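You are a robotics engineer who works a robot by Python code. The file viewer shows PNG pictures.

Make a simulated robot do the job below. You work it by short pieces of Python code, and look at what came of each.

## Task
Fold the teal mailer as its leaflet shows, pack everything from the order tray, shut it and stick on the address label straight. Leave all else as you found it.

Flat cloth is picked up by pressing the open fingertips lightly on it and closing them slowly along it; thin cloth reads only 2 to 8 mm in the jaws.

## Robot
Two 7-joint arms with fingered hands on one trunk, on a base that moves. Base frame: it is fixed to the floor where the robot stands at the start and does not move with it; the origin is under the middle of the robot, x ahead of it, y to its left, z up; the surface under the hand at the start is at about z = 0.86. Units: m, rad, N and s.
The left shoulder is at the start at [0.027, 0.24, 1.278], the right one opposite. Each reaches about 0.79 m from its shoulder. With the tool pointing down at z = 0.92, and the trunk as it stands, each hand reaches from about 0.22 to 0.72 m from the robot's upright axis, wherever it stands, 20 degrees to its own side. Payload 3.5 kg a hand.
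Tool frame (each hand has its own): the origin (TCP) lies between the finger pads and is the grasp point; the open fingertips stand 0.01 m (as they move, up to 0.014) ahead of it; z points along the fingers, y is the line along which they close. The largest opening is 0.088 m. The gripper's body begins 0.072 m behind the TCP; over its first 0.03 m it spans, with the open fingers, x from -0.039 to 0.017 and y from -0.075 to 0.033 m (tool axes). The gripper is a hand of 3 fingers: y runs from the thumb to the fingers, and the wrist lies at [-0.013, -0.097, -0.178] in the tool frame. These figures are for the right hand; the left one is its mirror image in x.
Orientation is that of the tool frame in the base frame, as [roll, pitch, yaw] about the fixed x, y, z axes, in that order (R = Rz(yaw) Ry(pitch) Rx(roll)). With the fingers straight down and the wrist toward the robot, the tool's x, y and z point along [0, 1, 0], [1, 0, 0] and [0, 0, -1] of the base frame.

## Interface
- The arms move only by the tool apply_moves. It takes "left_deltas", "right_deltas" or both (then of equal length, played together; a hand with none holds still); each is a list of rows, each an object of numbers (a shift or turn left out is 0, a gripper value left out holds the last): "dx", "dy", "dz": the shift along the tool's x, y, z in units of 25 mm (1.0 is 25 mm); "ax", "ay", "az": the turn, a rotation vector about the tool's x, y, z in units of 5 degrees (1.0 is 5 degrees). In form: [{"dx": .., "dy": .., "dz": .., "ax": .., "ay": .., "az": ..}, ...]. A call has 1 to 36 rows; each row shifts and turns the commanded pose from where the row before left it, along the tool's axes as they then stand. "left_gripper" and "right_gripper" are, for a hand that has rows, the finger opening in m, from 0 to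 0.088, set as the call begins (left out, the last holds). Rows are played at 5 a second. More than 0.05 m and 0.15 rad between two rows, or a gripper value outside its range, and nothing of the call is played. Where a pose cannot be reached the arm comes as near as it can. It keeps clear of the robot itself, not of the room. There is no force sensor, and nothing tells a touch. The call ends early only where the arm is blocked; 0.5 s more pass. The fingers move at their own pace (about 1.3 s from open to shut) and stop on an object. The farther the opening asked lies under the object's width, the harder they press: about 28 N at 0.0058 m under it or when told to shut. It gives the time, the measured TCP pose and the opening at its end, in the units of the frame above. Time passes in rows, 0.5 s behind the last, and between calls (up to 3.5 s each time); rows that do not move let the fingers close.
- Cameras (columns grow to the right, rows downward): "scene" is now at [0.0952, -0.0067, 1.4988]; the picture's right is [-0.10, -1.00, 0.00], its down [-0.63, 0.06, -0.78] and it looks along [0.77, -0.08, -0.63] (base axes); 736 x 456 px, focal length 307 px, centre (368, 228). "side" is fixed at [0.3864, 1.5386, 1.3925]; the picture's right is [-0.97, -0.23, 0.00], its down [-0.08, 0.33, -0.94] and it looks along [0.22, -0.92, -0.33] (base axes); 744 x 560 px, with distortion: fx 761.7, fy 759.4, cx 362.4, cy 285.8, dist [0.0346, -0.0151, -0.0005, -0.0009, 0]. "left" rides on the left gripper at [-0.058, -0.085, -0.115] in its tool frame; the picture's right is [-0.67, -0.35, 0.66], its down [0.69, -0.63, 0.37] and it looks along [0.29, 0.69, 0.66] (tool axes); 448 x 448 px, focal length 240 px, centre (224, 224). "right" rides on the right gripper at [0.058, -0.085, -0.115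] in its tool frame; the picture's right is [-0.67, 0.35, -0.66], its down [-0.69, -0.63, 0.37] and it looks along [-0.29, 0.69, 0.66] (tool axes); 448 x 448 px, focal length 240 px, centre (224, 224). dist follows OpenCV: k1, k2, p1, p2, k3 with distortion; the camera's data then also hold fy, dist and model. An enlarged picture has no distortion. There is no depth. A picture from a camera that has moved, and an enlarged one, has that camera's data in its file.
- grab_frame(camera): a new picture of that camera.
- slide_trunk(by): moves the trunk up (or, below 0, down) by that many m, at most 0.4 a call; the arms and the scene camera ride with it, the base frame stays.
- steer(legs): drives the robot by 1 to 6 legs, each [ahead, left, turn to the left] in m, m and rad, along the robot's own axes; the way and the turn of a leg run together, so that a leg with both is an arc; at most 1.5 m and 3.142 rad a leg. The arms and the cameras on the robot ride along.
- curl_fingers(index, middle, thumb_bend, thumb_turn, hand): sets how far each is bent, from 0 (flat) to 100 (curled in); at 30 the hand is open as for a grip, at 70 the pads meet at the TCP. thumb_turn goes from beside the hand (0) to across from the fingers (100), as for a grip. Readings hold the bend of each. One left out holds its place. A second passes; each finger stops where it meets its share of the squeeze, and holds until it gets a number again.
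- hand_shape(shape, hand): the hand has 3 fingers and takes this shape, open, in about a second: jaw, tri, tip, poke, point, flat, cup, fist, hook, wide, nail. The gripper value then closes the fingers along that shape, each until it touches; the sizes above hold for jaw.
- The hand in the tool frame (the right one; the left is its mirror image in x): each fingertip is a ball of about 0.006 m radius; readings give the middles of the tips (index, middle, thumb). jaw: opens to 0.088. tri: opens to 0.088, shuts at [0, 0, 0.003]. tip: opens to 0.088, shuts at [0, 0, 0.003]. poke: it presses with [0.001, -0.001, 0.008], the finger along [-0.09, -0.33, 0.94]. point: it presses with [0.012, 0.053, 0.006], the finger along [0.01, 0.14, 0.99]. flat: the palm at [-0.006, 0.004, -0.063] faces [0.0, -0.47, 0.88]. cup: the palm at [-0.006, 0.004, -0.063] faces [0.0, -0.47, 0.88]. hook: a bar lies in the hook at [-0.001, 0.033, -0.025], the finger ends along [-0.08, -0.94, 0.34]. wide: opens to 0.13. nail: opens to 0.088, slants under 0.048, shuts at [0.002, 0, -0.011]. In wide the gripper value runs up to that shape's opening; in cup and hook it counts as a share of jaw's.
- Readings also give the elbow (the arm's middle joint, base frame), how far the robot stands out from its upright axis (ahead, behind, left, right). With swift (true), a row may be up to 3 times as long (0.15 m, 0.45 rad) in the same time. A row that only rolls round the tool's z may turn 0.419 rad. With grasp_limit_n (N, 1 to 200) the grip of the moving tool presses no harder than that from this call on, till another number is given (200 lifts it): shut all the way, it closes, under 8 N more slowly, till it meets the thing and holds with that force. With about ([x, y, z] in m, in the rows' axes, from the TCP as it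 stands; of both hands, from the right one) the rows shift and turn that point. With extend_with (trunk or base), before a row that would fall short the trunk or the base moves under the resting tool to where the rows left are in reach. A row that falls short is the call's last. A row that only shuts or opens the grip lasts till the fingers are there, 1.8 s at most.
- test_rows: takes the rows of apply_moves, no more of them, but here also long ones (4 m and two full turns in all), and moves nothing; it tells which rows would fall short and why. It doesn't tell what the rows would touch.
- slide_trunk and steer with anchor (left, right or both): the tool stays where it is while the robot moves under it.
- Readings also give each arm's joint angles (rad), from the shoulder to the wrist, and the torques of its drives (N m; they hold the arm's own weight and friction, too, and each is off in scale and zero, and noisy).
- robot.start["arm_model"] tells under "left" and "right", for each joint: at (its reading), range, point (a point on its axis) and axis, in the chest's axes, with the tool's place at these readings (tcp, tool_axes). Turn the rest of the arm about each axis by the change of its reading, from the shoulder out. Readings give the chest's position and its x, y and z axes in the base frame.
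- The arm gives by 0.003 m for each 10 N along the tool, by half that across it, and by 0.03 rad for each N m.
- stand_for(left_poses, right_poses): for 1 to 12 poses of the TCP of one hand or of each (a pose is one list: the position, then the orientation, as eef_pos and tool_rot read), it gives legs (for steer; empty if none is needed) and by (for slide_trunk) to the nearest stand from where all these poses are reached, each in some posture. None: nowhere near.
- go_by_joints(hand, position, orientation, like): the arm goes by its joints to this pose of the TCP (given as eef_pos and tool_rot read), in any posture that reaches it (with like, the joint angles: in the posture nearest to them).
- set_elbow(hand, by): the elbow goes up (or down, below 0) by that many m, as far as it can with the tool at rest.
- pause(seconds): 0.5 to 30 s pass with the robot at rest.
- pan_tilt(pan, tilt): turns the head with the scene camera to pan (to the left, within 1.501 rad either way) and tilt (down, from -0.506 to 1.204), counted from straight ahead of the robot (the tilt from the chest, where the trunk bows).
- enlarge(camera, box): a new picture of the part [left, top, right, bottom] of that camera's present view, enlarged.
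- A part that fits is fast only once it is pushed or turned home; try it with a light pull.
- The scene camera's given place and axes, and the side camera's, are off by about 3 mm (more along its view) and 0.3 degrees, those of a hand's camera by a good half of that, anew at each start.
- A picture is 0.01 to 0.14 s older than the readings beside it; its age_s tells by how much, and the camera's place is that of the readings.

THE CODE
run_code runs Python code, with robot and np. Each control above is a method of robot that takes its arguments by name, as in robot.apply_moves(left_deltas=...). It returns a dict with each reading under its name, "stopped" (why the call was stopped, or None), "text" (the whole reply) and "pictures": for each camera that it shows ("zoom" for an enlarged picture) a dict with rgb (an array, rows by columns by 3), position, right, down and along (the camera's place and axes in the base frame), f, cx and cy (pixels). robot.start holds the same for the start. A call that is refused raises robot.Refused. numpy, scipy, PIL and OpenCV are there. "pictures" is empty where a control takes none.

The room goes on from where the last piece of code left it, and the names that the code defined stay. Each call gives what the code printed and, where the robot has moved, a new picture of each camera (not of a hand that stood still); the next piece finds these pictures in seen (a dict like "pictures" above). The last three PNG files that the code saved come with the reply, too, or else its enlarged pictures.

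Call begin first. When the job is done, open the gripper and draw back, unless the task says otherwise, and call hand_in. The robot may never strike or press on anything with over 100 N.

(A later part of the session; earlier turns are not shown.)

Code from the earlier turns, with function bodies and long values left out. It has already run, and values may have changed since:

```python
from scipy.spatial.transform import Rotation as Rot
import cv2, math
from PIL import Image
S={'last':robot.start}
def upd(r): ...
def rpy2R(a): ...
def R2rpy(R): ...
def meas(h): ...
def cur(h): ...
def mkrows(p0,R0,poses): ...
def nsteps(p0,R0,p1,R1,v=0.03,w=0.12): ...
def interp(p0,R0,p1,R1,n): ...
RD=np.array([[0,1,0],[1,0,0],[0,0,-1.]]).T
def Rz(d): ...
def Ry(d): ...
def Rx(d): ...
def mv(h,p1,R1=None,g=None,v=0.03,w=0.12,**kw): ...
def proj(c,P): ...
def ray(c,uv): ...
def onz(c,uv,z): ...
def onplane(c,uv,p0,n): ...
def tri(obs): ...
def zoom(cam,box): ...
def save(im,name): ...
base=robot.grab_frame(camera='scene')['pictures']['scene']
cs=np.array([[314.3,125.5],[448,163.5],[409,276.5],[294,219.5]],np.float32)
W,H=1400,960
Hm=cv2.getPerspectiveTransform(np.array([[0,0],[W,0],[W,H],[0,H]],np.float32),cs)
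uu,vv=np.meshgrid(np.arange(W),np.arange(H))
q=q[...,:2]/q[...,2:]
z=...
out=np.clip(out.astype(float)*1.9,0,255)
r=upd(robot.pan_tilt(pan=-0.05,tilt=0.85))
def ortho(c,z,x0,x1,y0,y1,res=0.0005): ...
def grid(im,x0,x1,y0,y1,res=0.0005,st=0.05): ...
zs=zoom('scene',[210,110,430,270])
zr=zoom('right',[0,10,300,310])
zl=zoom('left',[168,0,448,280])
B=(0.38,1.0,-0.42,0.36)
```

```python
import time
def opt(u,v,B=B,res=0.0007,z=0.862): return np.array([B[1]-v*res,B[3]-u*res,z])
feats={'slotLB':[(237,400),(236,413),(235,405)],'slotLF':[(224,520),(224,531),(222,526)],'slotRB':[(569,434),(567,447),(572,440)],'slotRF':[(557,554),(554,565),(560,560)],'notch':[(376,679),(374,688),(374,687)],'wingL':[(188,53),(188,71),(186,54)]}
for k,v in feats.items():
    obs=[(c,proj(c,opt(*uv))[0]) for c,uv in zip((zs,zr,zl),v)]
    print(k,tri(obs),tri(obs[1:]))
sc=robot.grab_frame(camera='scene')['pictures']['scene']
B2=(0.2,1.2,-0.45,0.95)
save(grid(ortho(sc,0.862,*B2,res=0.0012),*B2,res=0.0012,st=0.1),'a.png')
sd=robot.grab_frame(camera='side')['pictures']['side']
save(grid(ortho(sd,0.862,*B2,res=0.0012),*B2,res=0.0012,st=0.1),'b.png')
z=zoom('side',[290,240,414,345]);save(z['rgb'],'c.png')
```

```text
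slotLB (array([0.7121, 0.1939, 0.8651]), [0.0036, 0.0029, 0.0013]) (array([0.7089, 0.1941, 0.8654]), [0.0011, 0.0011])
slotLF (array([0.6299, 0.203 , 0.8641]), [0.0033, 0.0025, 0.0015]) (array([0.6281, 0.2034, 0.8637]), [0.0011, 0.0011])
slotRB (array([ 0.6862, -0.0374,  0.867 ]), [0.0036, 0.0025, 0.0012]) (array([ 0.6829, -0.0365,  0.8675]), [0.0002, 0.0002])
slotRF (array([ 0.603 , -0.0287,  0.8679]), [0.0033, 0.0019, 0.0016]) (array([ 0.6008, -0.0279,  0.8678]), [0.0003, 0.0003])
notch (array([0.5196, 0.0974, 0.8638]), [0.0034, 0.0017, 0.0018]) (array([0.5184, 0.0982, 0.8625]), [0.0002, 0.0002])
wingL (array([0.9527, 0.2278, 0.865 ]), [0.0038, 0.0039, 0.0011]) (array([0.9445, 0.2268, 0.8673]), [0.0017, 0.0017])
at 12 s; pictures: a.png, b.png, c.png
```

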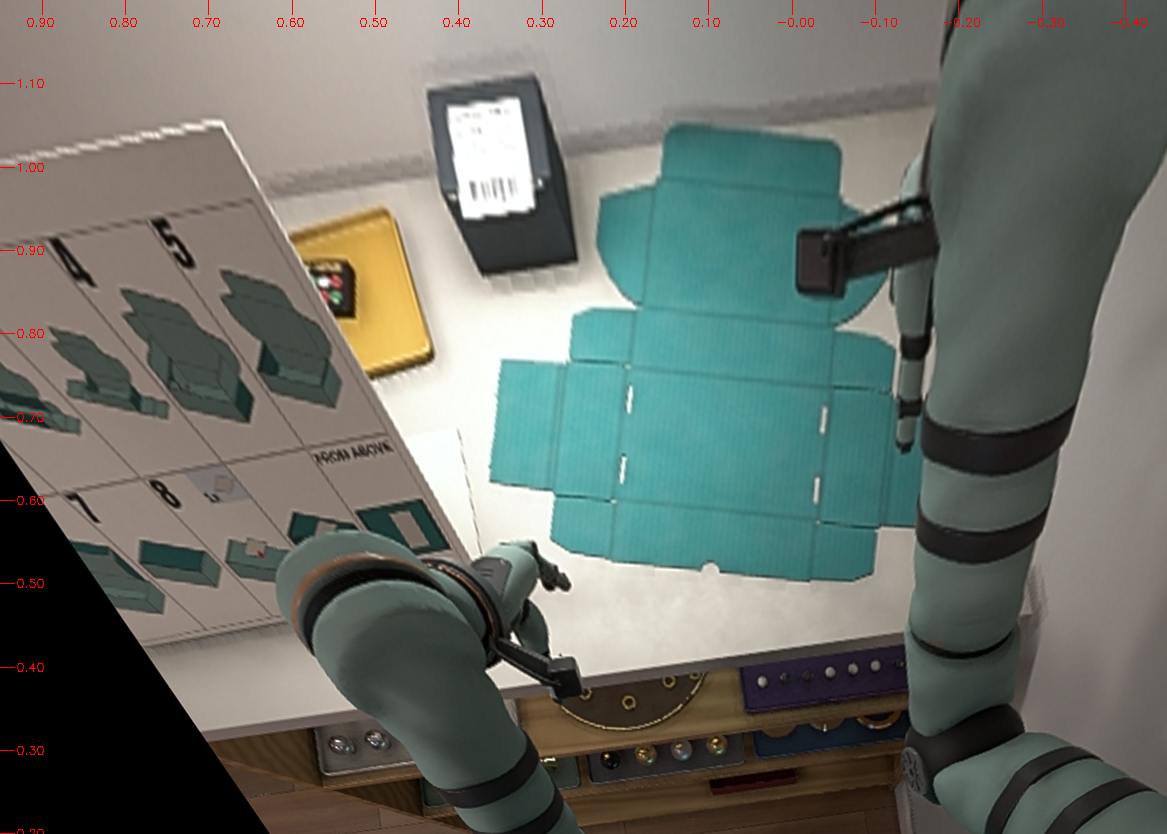

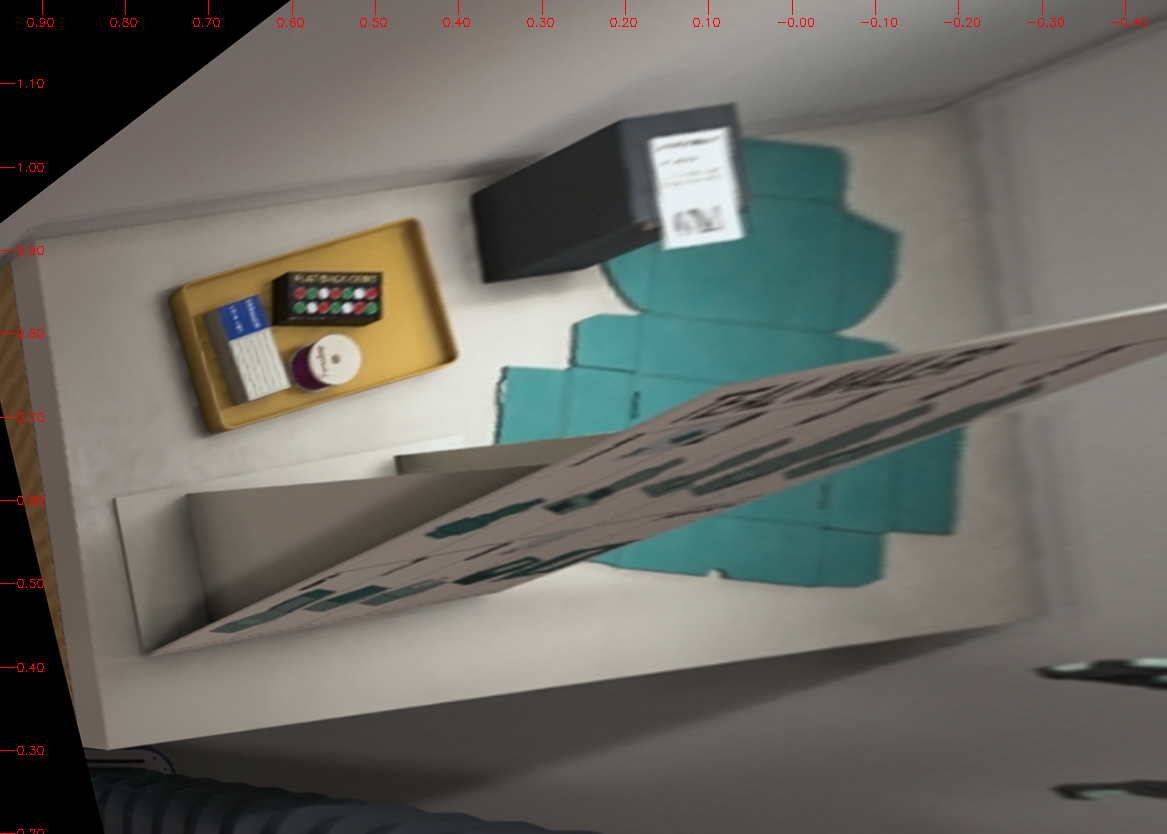

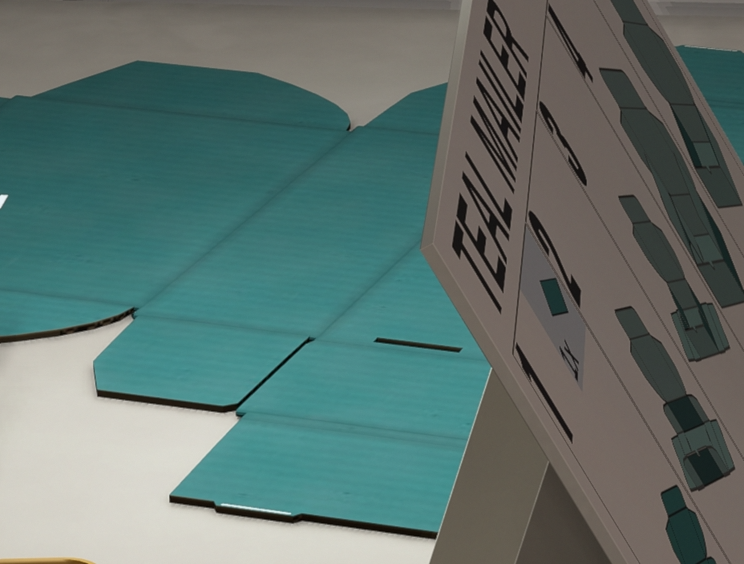

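```python
def grip(h,g,n=1,**kw):
    return upd(robot.apply_moves(**{h+'_deltas':[{'dx':0.0}]*n,h+'_gripper':g},**kw))
r=mv('left',[0.40,0.20,1.02],RD)
def zat(cam,P,half,c=None):
    c=c or robot.grab_frame(camera=cam)['pictures'][cam]
    u,v=proj(c,P)[0];H,W=c['rgb'].shape[:2]
    hw=half;hh=half*H/W
    u=min(max(u,hw),W-hw);v=min(max(v,hh),H-hh)
    return zoom(cam,[u-hw,v-hh,u+hw,v+hh])
ims=[]
for shape,g in (('jaw',0.0),('nail',0.048),('nail',0.03),('nail',0.0)):
    if S['last']['left_shape']!=shape: upd(robot.hand_shape(shape=shape,hand='left'))
    r=grip('left',g,n=2)
    print(shape,g,r['left_width'],r['left_bend'],r['left_fingertips'])
    ims.append(zat('side',meas('left')[0]+[0,0,0.04],66)['rgb'])
save(np.vstack([np.hstack(ims[:2]),np.hstack(ims[2:])]),'a.png')
```

```text
left at [0.4    0.1998 1.0203] err [ 0.     -0.0002  0.0003] rot err deg [-0.  -0.1 -0.2] w 0.088
jaw 0.0 0.0 [72.0, 72.0, 74.0, 100.0] [[-0.0054, -0.0024, 0.002], [0.009, -0.0003, 0.0018], [0.0011, 0.002, -0.0002]]
nail 0.048 0.0481 [55.0, 93.0, 38.0, 100.0] [[-0.0001, 0.0301, -0.0096], [0.0082, -0.0023, -0.0389], [0.0006, -0.0306, -0.0116]]
nail 0.03 0.0299 [67.0, 93.0, 48.0, 100.0] [[-0.0013, 0.0194, -0.0111], [0.0082, -0.0031, -0.0399], [-0.0014, -0.0201, -0.0131]]
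nail 0.0 0.0 [76.0, 93.0, 54.0, 100.0] [[-0.0044, 0.0026, -0.0105], [0.0082, -0.0031, -0.0399], [-0.0023, -0.0056, -0.0124]]
at 25 s; pictures: scene, left, side, a.png
```

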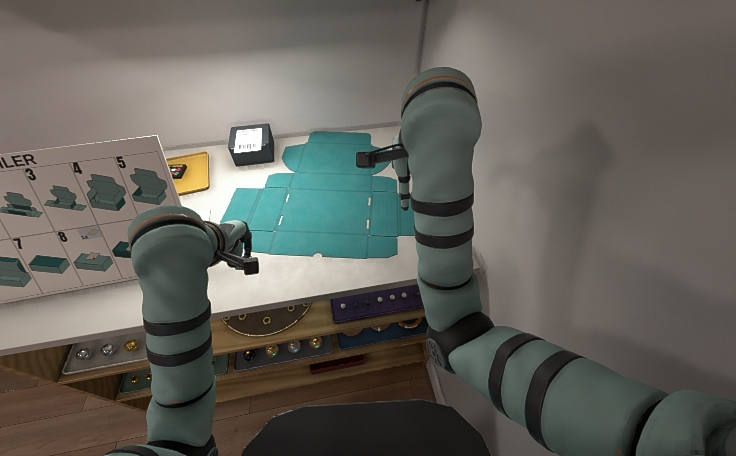

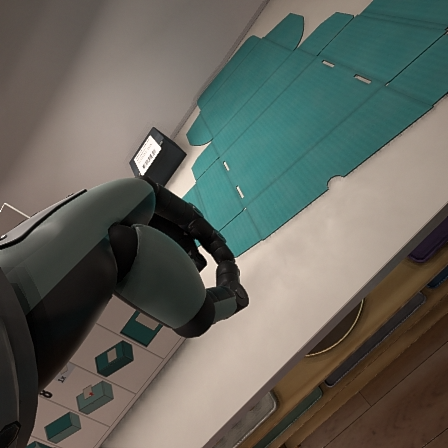

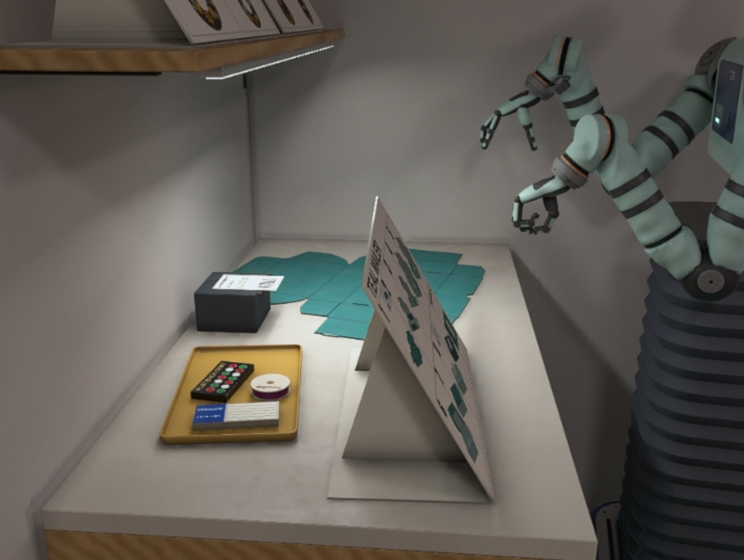

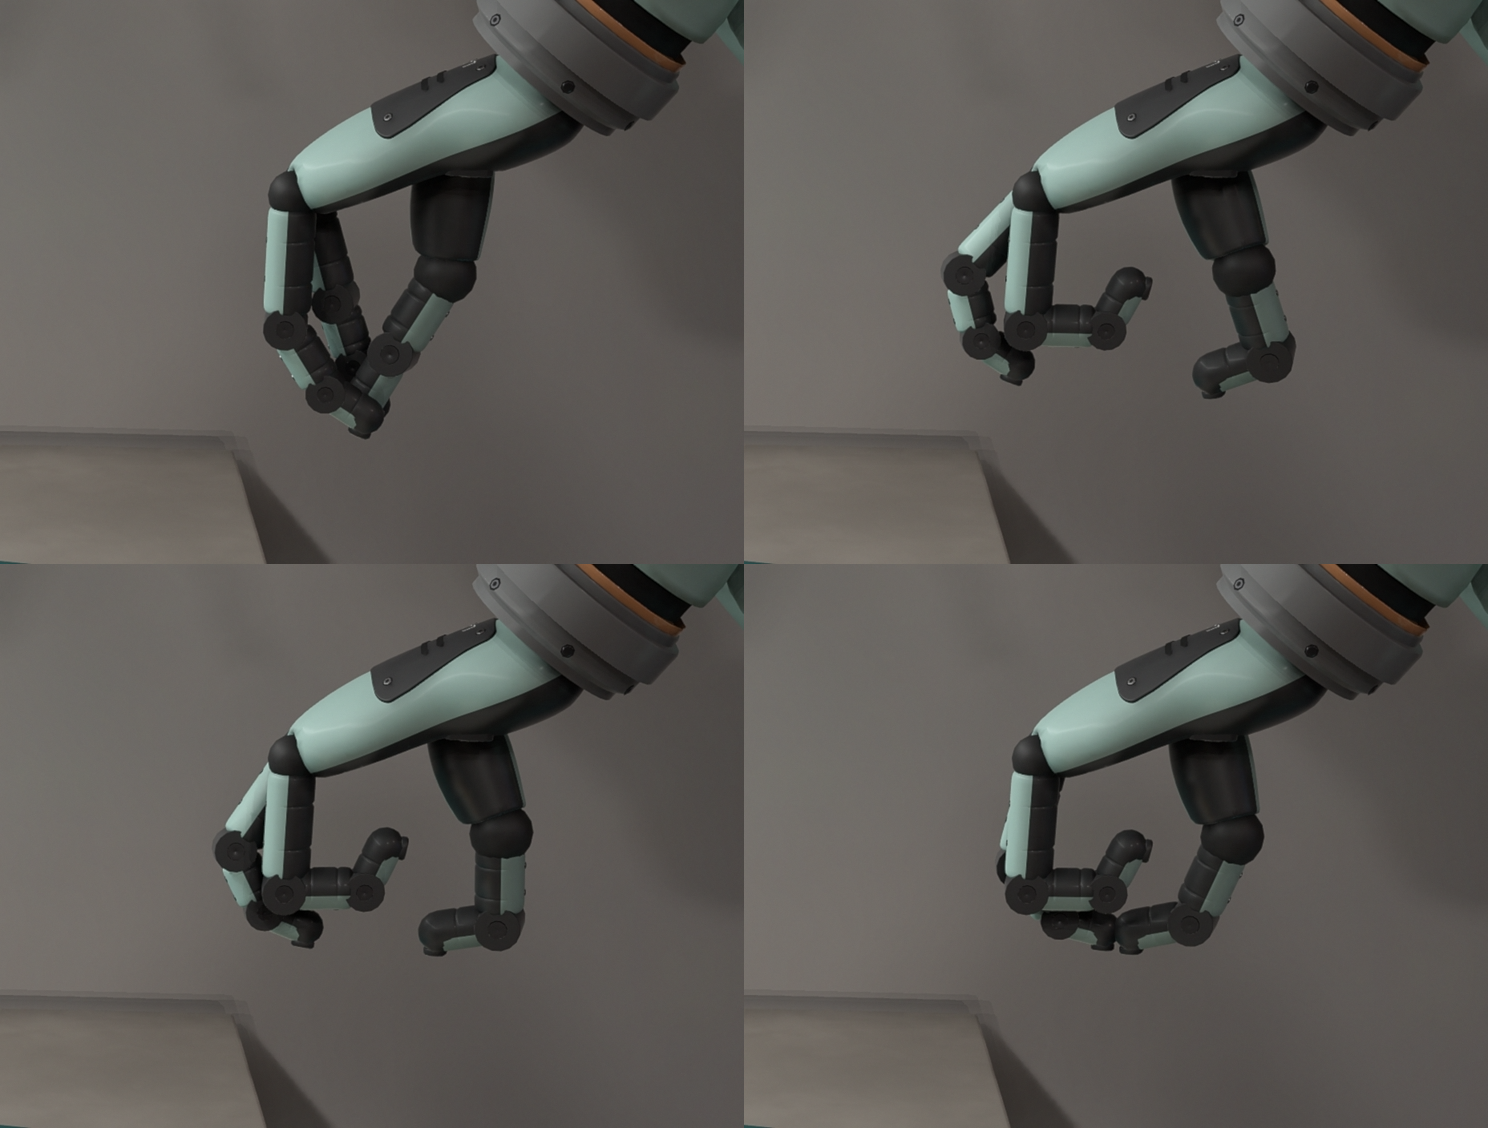

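```python
upd(robot.hand_shape(shape='jaw',hand='left'))
z=zoom('side',[520,380,744,560]);save(z['rgb'],'a.png')
for uv in [(594,520),(600,505),(620,500),(622,450),(648,280),(655,210)]:
    print(uv,[onplane(sd,uv,[0,y,0],[0,1,0]).round(3) for y in (0.15,0.0,-0.15,-0.3)])
# shelf front edge
s0=robot.start['pictures']['scene']
print('shelf corner',tri([(s0,(438,62)),(sd,(345,36))]))
print('led end',tri([(s0,(388,73)),(sd,(333,46))]))
print('leaflet top right',tri([(base,(448,163.5)),(sd,(376,197))]))
print('leaflet top left',tri([(base,(314.3,125.5)),(sd,(364,287))]))
print('leaflet bottom left',tri([(base,(294,219.5)),(sd,(494,500))]))
r=robot.test_rows(right_deltas=[{'dz':4.0},{'dz':4.0}]);print(r['text'])
```

```text
(594, 520) [array([0.232, 0.15 , 0.417]), array([0.215, 0.   , 0.311]), array([ 0.198, -0.15 ,  0.206]), array([ 0.181, -0.3  ,  0.1  ])]
(600, 505) [array([0.223, 0.15 , 0.454]), array([0.206, 0.   , 0.353]), array([ 0.188, -0.15 ,  0.251]), array([ 0.171, -0.3  ,  0.15 ])]
(620, 500) [array([0.187, 0.15 , 0.472]), array([0.165, 0.   , 0.373]), array([ 0.144, -0.15 ,  0.273]), array([ 0.122, -0.3  ,  0.174])]
(622, 450) [array([0.195, 0.15 , 0.586]), array([0.174, 0.   , 0.499]), array([ 0.154, -0.15 ,  0.412]), array([ 0.133, -0.3  ,  0.325])]
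(648, 280) [array([0.188, 0.15 , 0.941]), array([0.167, 0.   , 0.892]), array([ 0.146, -0.15 ,  0.843]), array([ 0.124, -0.3  ,  0.795])]
(655, 210) [array([0.192, 0.15 , 1.07 ]), array([0.171, 0.   , 1.036]), array([ 0.15 , -0.15 ,  1.001]), array([ 0.129, -0.3  ,  0.966])]
shelf corner (array([ 0.8527, -0.2388,  1.3498]), [0.002, 0.002])
led end (array([ 0.8496, -0.1249,  1.3309]), [0.0007, 0.0007])
leaflet top right (array([0.64  , 0.3943, 1.1276]), [0.0032, 0.0032])
leaflet top left (array([0.5608, 0.8081, 1.1264]), [0.002, 0.002])
leaflet bottom left (array([0.4147, 0.7813, 0.8689]), [0.0023, 0.0023])
every row is in reach
right fingertips at the last pose, as now bent (base frame): [[0.51, -0.072, 0.931], [0.51, -0.086, 0.93], [0.411, -0.077, 0.932]]
at 26 s; pictures: scene, left, side, a.png
```

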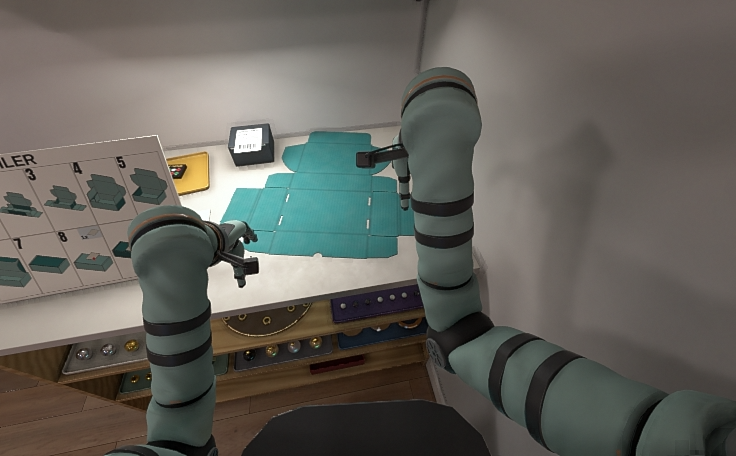

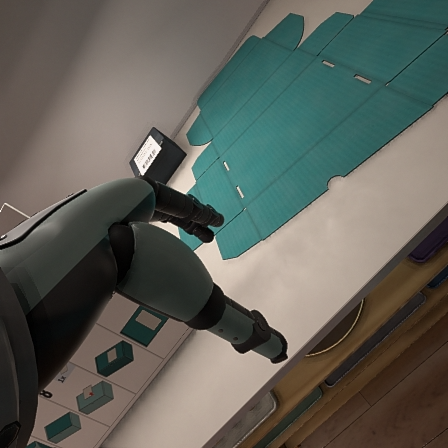

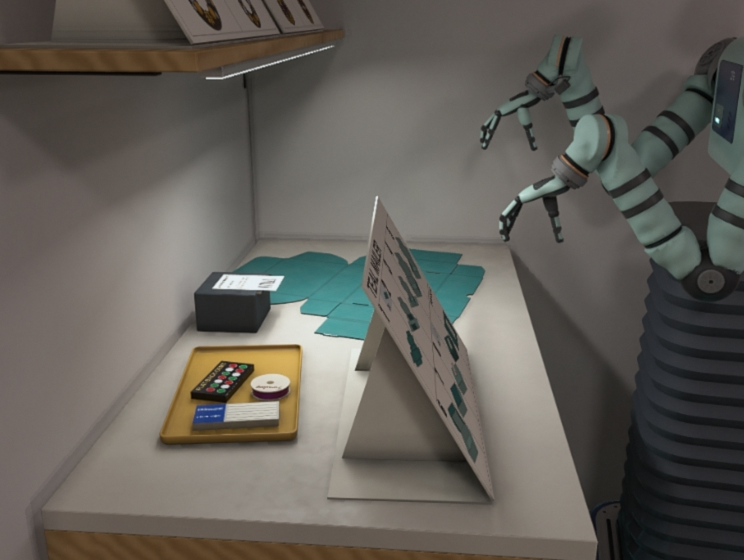

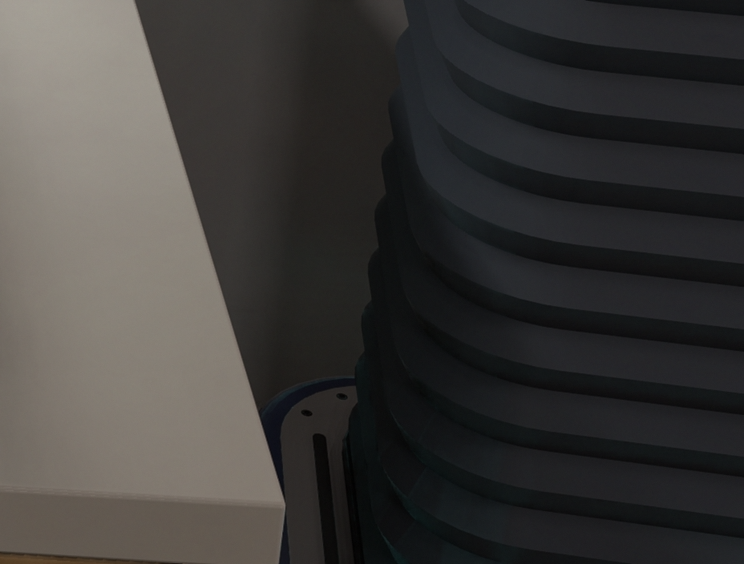

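```python
AM=robot.start['arm_model']
def chest(r=None):
    r=r or S['last']; return np.array(r['chest position']),np.array(r['chest axes']).T
def rod(a,t):
    K=np.array([[0,-a[2],a[1]],[a[2],0,-a[0]],[-a[1],a[0],0]]);return np.eye(3)+np.sin(t)*K+(1-np.cos(t))*K@K
MM={h:dict(at=np.array(m['at']),pt=np.array(m['point']),ax=np.array(m['axis'])/np.linalg.norm(m['axis'],axis=1)[:,None],tcp=np.array(m['tcp']),R=np.array(m['tool_axes']).T,rng=np.array(m['range'])) for h,m in AM.items()}
def fk(h,q,ch=None):
    m=MM[h];t,R=ch or chest();t=t.copy();pts=[];axs=[]
    for i in range(7):
        pts.append(R@m['pt'][i]+t);axs.append(R@m['ax'][i])
        Ri=rod(m['ax'][i],q[i]-m['at'][i]);t=R@(m['pt'][i]-Ri@m['pt'][i])+t;R=R@Ri
    return R@m['tcp']+t,R@m['R'],np.array(pts),np.array(axs)
def jac(p,pts,axs): return np.vstack([np.cross(axs,p-pts).T,axs.T])
def ik(h,p1,R1,q0,ch=None,it=60):
    q=np.array(q0,float);rng=MM[h]['rng']
    for _ in range(it):
        p,R,pts,axs=fk(h,q,ch)
        e=np.r_[p1-p,0.3*Rot.from_matrix(R1@R.T).as_rotvec()]
        if np.linalg.norm(e)<2e-4: break
        J=jac(p,pts,axs);J[3:]*=0.3
        dq=J.T@np.linalg.solve(J@J.T+1e-4*np.eye(6),e)
        lim=((q+dq>rng[:,1]-0.01)&(dq>0))|((q+dq<rng[:,0]+0.01)&(dq<0))
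        if lim.any():
            J[:,lim]=0;dq=J.T@np.linalg.solve(J@J.T+1e-4*np.eye(6),e)
        dq*=min(1,0.3/max(np.abs(dq).max(),1e-9));q=np.clip(q+dq,rng[:,0],rng[:,1])
    return q,np.linalg.norm(e)
for h in ('left','right'):
    p,R,pts,axs=fk(h,S['last'][h+'_joint angles']);print(h,p,meas(h)[0],pts[3],S['last'][h+'_elbow'],pts[5],np.degrees(Rot.from_matrix(R@meas(h)[1].T).as_rotvec()))
TA=np.radians(8.1);TU=np.array([np.cos(TA),np.sin(TA),0]);TV=np.array([-np.sin(TA),np.cos(TA),0])
def armpts(h,q,ch=None):
    p,R,pts,axs=fk(h,q,ch);sx=1 if h=='right' else -1
    L=[]
    for k in np.linspace(0,1,5): L.append((pts[1]*(1-k)+pts[3]*k,0.06))
    for k in np.linspace(0,1,7): L.append((pts[3]*(1-k)+pts[5]*k,0.055))
    L+=[(pts[6],0.045),(p+R@[0.058*sx,-0.085,-0.115],0.025),(p+R@[0,0,-0.07],0.03),(p+R@[0,0.04,-0.03],0.015),(p+R@[0,-0.04,-0.03],0.015),(p,0.01)]
    return L
LF=[np.array(x) for x in ([0.64,0.394,1.128],[0.561,0.808,1.128],[0.415,0.781,0.865],[0.492,0.368,0.865])]
LFP=np.array([(LF[0]*(1-a)+LF[1]*a)*(1-b)+(LF[3]*(1-a)+LF[2]*a)*b for a in np.linspace(0,1,22) for b in np.linspace(0,1,16)])
def clear(h,q,ch=None):
    L=armpts(h,q,ch);P=np.array([l[0] for l in L]);r=np.array([l[1] for l in L])
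    wall=(P@TV+0.354-r).min();back=(1.034-P@TU-r).min()
    leaf=(np.linalg.norm(P[:,None]-LFP[None],axis=2).min(1)-r).min()
    shelf=(np.hypot(np.maximum(0.805-P@TU,0),np.maximum(1.32-P[:,2],0))-r).min()
    tab=(np.hypot(np.maximum(0.4125-P@TU,0),np.maximum(P[:,2]-0.862,0))-r)[:-3].min()
    return dict(wall=round(wall,3),leaf=round(leaf,3),shelf=round(shelf,3),back=round(back,3),tab=round(tab,3))
for h in ('left','right'): print(h,clear(h,S['last'][h+'_joint angles']))
# reach study for a stand
def chest_at(x,y,hd,z=1.2767):
    Rm=Rz(hd);return np.array([x,y,z])+Rm@np.array([-0.019,0,0]),Rm@Ry(1.8)
rs=np.random.RandomState(0)
def best(h,p,R,ch,n=10):
    out=[]
    for k in range(n):
        q0=np.array(S['last'][h+'_joint angles'])+(rs.randn(7)*0.5 if k else 0)
        q0=np.clip(q0,MM[h]['rng'][:,0],MM[h]['rng'][:,1])
        q,e=ik(h,np.array(p),R,q0,ch)
        if e<1e-3:
            c=clear(h,q,ch);mg=np.minimum(q-MM[h]['rng'][:,0],MM[h]['rng'][:,1]-q).min()
            out.append((round(min(min(c.values()),mg/3),3),q,c))
    return max(out,key=lambda o:o[0]) if out else None
ch=chest_at(0.06,0.12,0)
for h in ('left','right'):
  for yaw in (-90,-45,0,45,90):
    b=best(h,[0.62,0.10+(0.06 if h=='left' else -0.06),0.88],Rz(yaw)@RD,ch)
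    print(h,yaw,b)
```

```text
left [0.3956 0.1992 1.0225] [0.3983 0.2005 1.0204] [0.1076 0.2418 0.9869] [0.1088, 0.2404, 0.9897] [0.2979 0.2115 1.2   ] [ 0.1276 -0.1478  0.2002]
right [ 0.4577 -0.0769  1.1364] [ 0.4607 -0.0772  1.1343] [ 0.2199 -0.1361  1.0682] [0.2206, -0.1349, 1.0687] [ 0.3609 -0.0899  1.3142] [ 0.1829 -0.1206  0.0678]
left {'wall': np.float64(0.425), 'leaf': np.float64(0.214), 'shelf': np.float64(0.418), 'back': np.float64(0.56), 'tab': np.float64(0.2)}
right {'wall': np.float64(0.053), 'leaf': np.float64(0.472), 'shelf': np.float64(0.343), 'back': np.float64(0.537), 'tab': np.float64(0.237)}
left -90 None
left -45 (np.float64(0.058), array([ 0.7352,  0.163 , -0.4434,  1.0824,  0.978 , -1.1911,  0.002 ]), {'wall': np.float64(0.378), 'leaf': np.float64(0.089), 'shelf': np.float64(0.285), 'back': np.float64(0.359), 'tab': np.float64(0.058)})
left 0 (np.float64(0.058), array([ 0.6743,  0.0299, -0.467 ,  1.1772,  0.3481, -1.388 ,  1.0651]), {'wall': np.float64(0.355), 'leaf': np.float64(0.151), 'shelf': np.float64(0.316), 'back': np.float64(0.343), 'tab': np.float64(0.058)})
left 45 (np.float64(0.058), array([ 0.999 ,  0.0061, -0.8733,  0.8004,  0.6783, -1.8028,  2.2438]), {'wall': np.float64(0.303), 'leaf': np.float64(0.186), 'shelf': np.float64(0.31), 'back': np.float64(0.351), 'tab': np.float64(0.058)})
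left 90 None
right -90 None
right -45 (np.float64(0.058), array([ 0.8278, -0.0037, -0.5643,  0.954 ,  0.3883, -1.8407,  2.0582]), {'wall': np.float64(0.162), 'leaf': np.float64(0.217), 'shelf': np.float64(0.31), 'back': np.float64(0.376), 'tab': np.float64(0.058)})
right 0 (np.float64(0.058), array([ 0.7046,  0.2403, -0.6559,  1.2641,  0.5449, -1.3809,  1.1857]), {'wall': np.float64(0.105), 'leaf': np.float64(0.257), 'shelf': np.float64(0.331), 'back': np.float64(0.36), 'tab': np.float64(0.058)})
right 45 (np.float64(0.058), array([ 0.7217,  0.2878, -0.5117,  1.1373,  1.0918, -1.1683, -0.0047]), {'wall': np.float64(0.088), 'leaf': np.float64(0.314), 'shelf': np.float64(0.311), 'back': np.float64(0.368), 'tab': np.float64(0.058)})
right 90 (np.float64(0.058), array([ 1.0463,  0.1376, -0.2513,  0.4098,  1.5325, -1.5216, -1.0877]), {'wall': np.float64(0.142), 'leaf': np.float64(0.294), 'shelf': np.float64(0.267), 'back': np.float64(0.361), 'tab': np.float64(0.058)})
at 26 s; pictures: none, as the robot has not moved
```

```python
def clear(h,q,ch=None,_c=clear): return {k:float(v) for k,v in _c(h,q,ch).items()}
r=mv('right',[0.45,-0.12,1.02],RD)
r=mv('left',[0.40,0.14,1.02],RD)
r=upd(robot.steer(legs=[[0.10,0.10,0.0]]))
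r=upd(robot.pan_tilt(pan=-0.03,tilt=0.95))
print(r['text'])
for h in ('left','right'): print(h,clear(h,S['last'][h+'_joint angles']))
```

```text
STOPPED: stopped in row 5 (right hand): the arm was blocked; the commanded pose is now the measured one
right at [ 0.4524 -0.1098  1.0435] err [0.0024 0.0102 0.0235] rot err deg [ 0.1 -0.  -0.2] w 0.0879
left at [0.4019 0.1416 1.0175] err [ 0.0019  0.0016 -0.0025] rot err deg [-0.  -0.1 -0.2] w 0.0826
time: 31.7
left_eef_pos: [0.4983, 0.2393, 1.0183]
left_tool_rot: [3.14, 0.0, 1.567]
left_width: 0.0826
left_shape: jaw
left_bend: [30.0, 30.0, 34.0, 97.0]
left_fingertips: [[-0.0061, 0.0496, 0.0023], [0.0086, 0.0501, 0.0029], [-0.0004, -0.0501, 0.0004]]
left_joint angles: [0.293, 0.103, -0.295, 2.265, 0.829, -2.382, 1.262]
left_joint torques: [7.24, -0.03, 1.36, 3.58, -0.03, 0.14, 0.09]
left_elbow: [0.2251, 0.3559, 0.9952]
right_eef_pos: [0.5496, -0.0114, 1.0445]
right_tool_rot: [3.141, -0.001, 1.568]
right_width: 0.0879
right_shape: jaw
right_bend: [30.0, 30.0, 30.0, 97.0]
right_fingertips: [[0.0052, 0.0491, 0.0019], [-0.0093, 0.0493, 0.0032], [0.0001, -0.05, 0.0011]]
right_joint angles: [0.559, 0.229, -0.396, 2.072, 1.011, -2.402, 1.518]
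right_joint torques: [9.23, 0.72, 0.87, 3.06, -0.31, 0.09, 0.06]
right_elbow: [0.3015, -0.1814, 1.0375]
trunk travel left (down, up): [-0.352, 0.102]
robot x, y, heading: [0.0997, 0.0993, 0.003]
stands out: [0.516, 0.256, 0.32, 0.345]
chest position: [0.08, 0.0978, 1.278]
chest axes: [[0.9995, -0.0001, -0.0311], [0.0001, 1.0, 0.0], [0.0311, 0.0, 0.9995]]
head pan, tilt: [-0.028, 0.951]
left {'wall': 0.449, 'leaf': 0.139, 'shelf': 0.33, 'back': 0.452, 'tab': 0.132}
right {'wall': 0.071, 'leaf': 0.357, 'shelf': 0.302, 'back': 0.437, 'tab': 0.163}
at 32 s; pictures: scene, right, left, side
```

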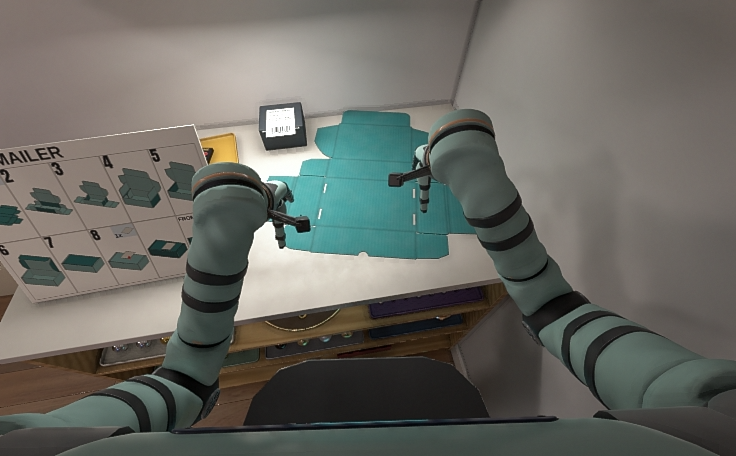

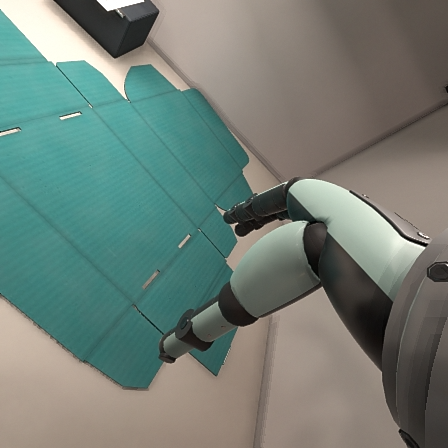

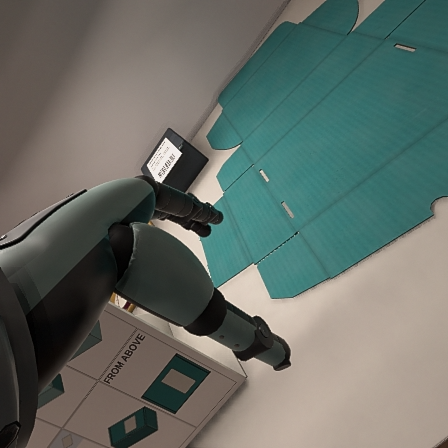

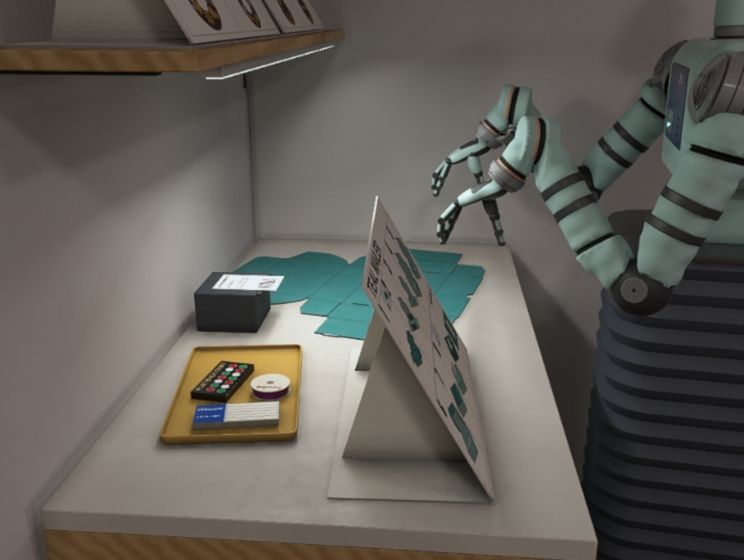

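```python
def mosaic(cam,z,Bx,res,box=None,tile=None):
    c=robot.grab_frame(camera=cam)['pictures'][cam];H,W=c['rgb'].shape[:2]
    out=ortho(c,z,*Bx,res=res)
    uv=proj(c,[[Bx[i],Bx[j],z] for i in (0,1) for j in (2,3)])
    u0,v0=np.maximum(uv.min(0),0);u1,v1=np.minimum(uv.max(0),[W,H])
    tw=tile or W//4;th=int(tw*H/W)
    for a in np.arange(u0,u1,tw-6):
        for b in np.arange(v0,v1,th-6):
            a2=min(a,W-tw);b2=min(b,H-th)
            zz=zoom(cam,[a2,b2,a2+tw,b2+th]);t=ortho(zz,z,*Bx,res=res)
            m=ortho({**zz,'rgb':np.full_like(zz['rgb'],255)},z,*Bx,res=res)[...,0]>254
            m=cv2.erode(m.astype(np.uint8),np.ones((5,5)))>0
            out[m]=t[m]
    return out
B=(0.47,1.08,-0.22,0.40)
t0=time.time()
im=mosaic('scene',0.865,B,0.0005);save(grid(im,*B),'a.png')
im2=mosaic('left',0.865,B,0.0005,tile=150);save(grid(im2,*B),'b.png')
im3=mosaic('right',0.865,B,0.0005,tile=150);save(grid(im3,*B),'c.png')
print(time.time()-t0)
```

```text
29.830201148986816
at 32 s; pictures: a.png, b.png, c.png
```

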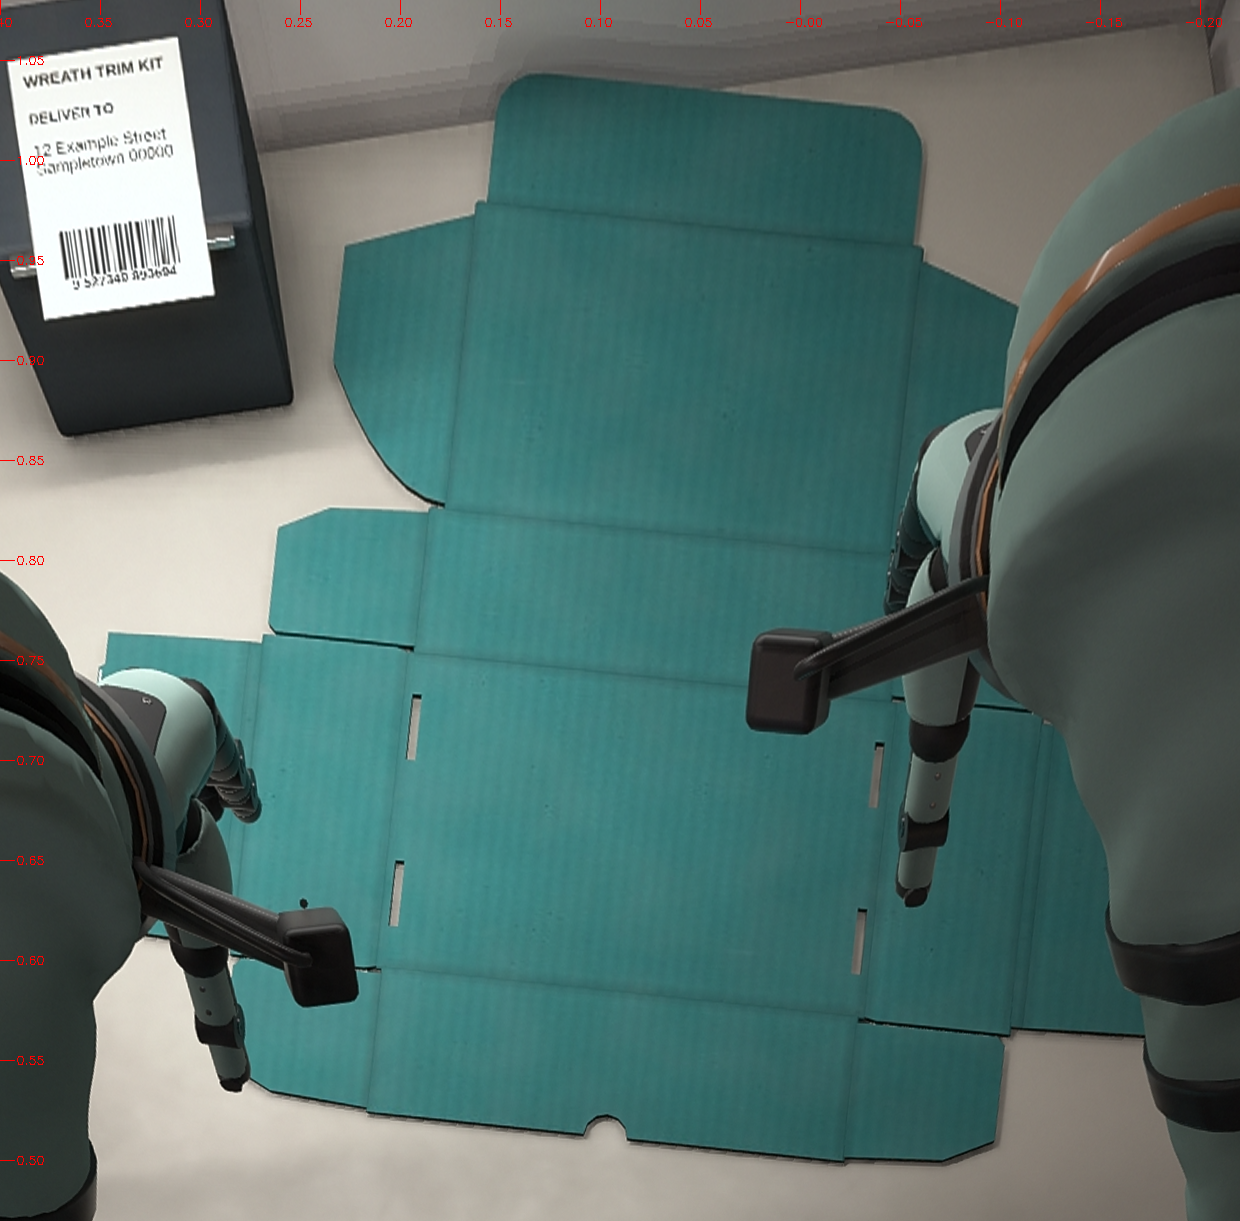

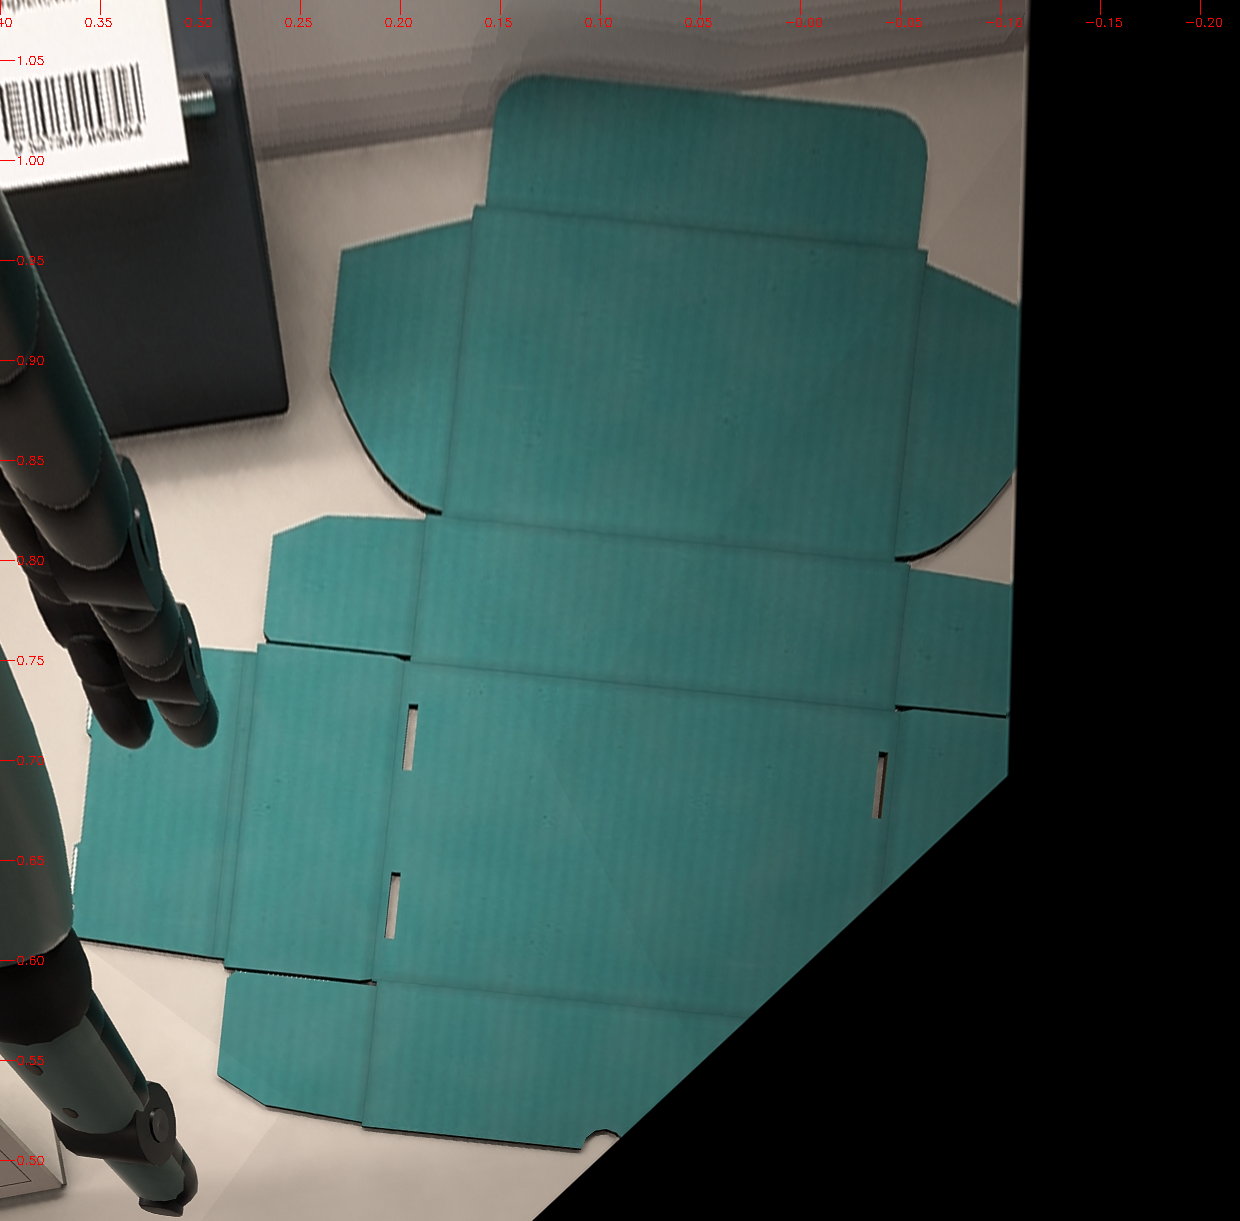

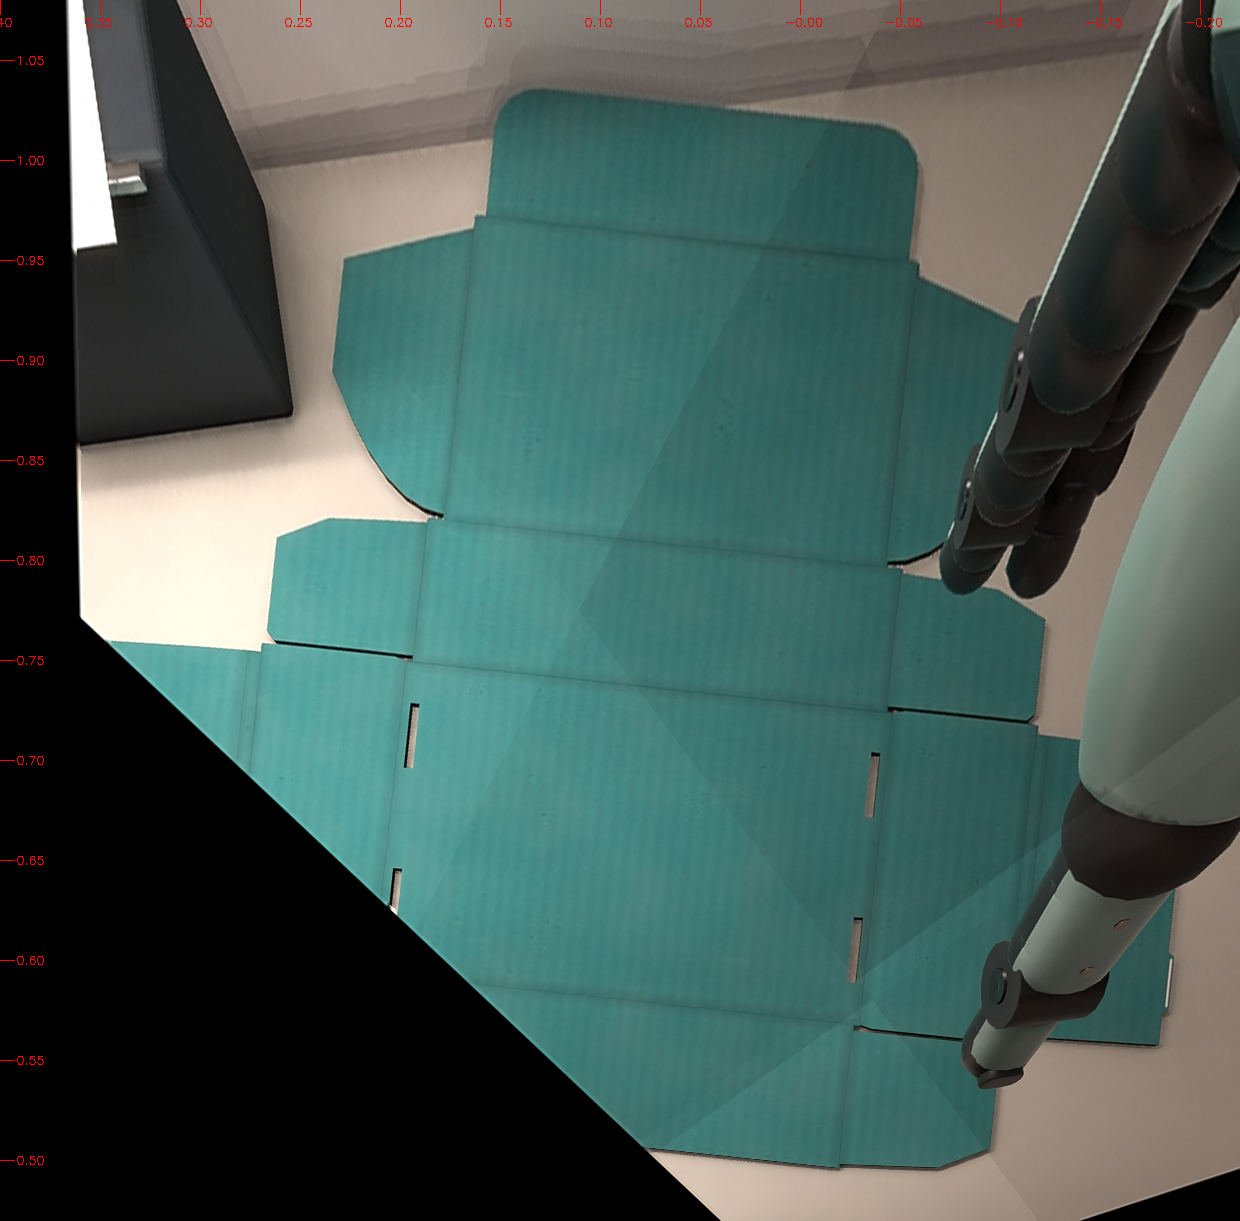

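```python
def o2(u,v): return np.array([1.08-v*0.0005,0.40-u*0.0005])
c0=o2(637.25,834.25);Rb=Rz(-5.85)[:2,:2]
P=dict(fcL=(381,968),fcR=(859,1017),bcL=(415,653),bcR=(893,699),ftL=(367,1111),ftR=(845,1161),lcL=(430,508),lidL0=(445,508),lidL1=(477,201),lidR1=(922,247),tkL=(489,203),tkR=(914,246),tk1=(525,74),tk2=(885,110),tk0=(499,100),w1=(400,480),w2=(365,425),w3=(334,364),w4=(345,246),w5=(476,214),e0=(429,512),e1=(331,508),e2=(279,526),e3=(269,625),e4=(414,648),s0=(407,650),s1=(374,968),s2=(263,634),s3=(250,641),s4=(108,632),sl1=(416,695),sl2=(412,760),sl3=(400,861),sl4=(394,927),sr=(877,775),n=(606,1115),n1=(583,1133),fe1=(1003,1043),fe2=(995,1140),fe3=(943,1160),sR=(1010,1033),sR0=(866,1019))
for k,v in P.items(): print(k,(Rb.T@(o2(*v)-c0)*1000).round(1))
```

```text
fcL [-79.6 120.6]
fcR [ -79.6 -119.6]
bcL [ 78.8 119.8]
bcR [  80.3 -120.3]
ftL [-151.4  120.3]
ftR [-151.9 -120. ]
lcL [151.7 119.7]
lidL0 [152.5 112.3]
lidL1 [306.8 112. ]
lidR1 [ 306.6 -111.7]
tkL [306.4 105.9]
tkR [ 306.7 -107.7]
tk1 [372.4  94.6]
tk2 [372.9 -86.3]
tk0 [358.2 106.2]
w1 [164.1 136.1]
w2 [189.7 156.3]
w3 [218.4 174.8]
w4 [277.7 175.3]
w5 [300.3 111.8]
e0 [149.7 120. ]
e1 [146.7 169. ]
e2 [135.1 193.9]
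e3 [ 85.3 193.8]
e4 [ 81.3 120.5]
s0 [ 79.9 123.9]
s1 [-79.9 124.1]
s2 [ 80.5 196.4]
s3 [ 76.4 202.5]
s4 [ 73.6 273.6]
sl1 [ 58.  117.1]
sl2 [ 25.5 115.8]
sl3 [-25.4 116.6]
sl4 [-58.5 116.3]
sr [  41.7 -116.2]
n [-141.2    1.2]
n1 [-151.4   11.8]
fe1 [ -85.2 -192.6]
fe2 [-133.8 -193.5]
fe3 [-146.4 -168.7]
sR [ -79.9 -195.5]
sR0 [ -80.2 -123.2]
at 32 s; pictures: none, as the robot has not moved
```

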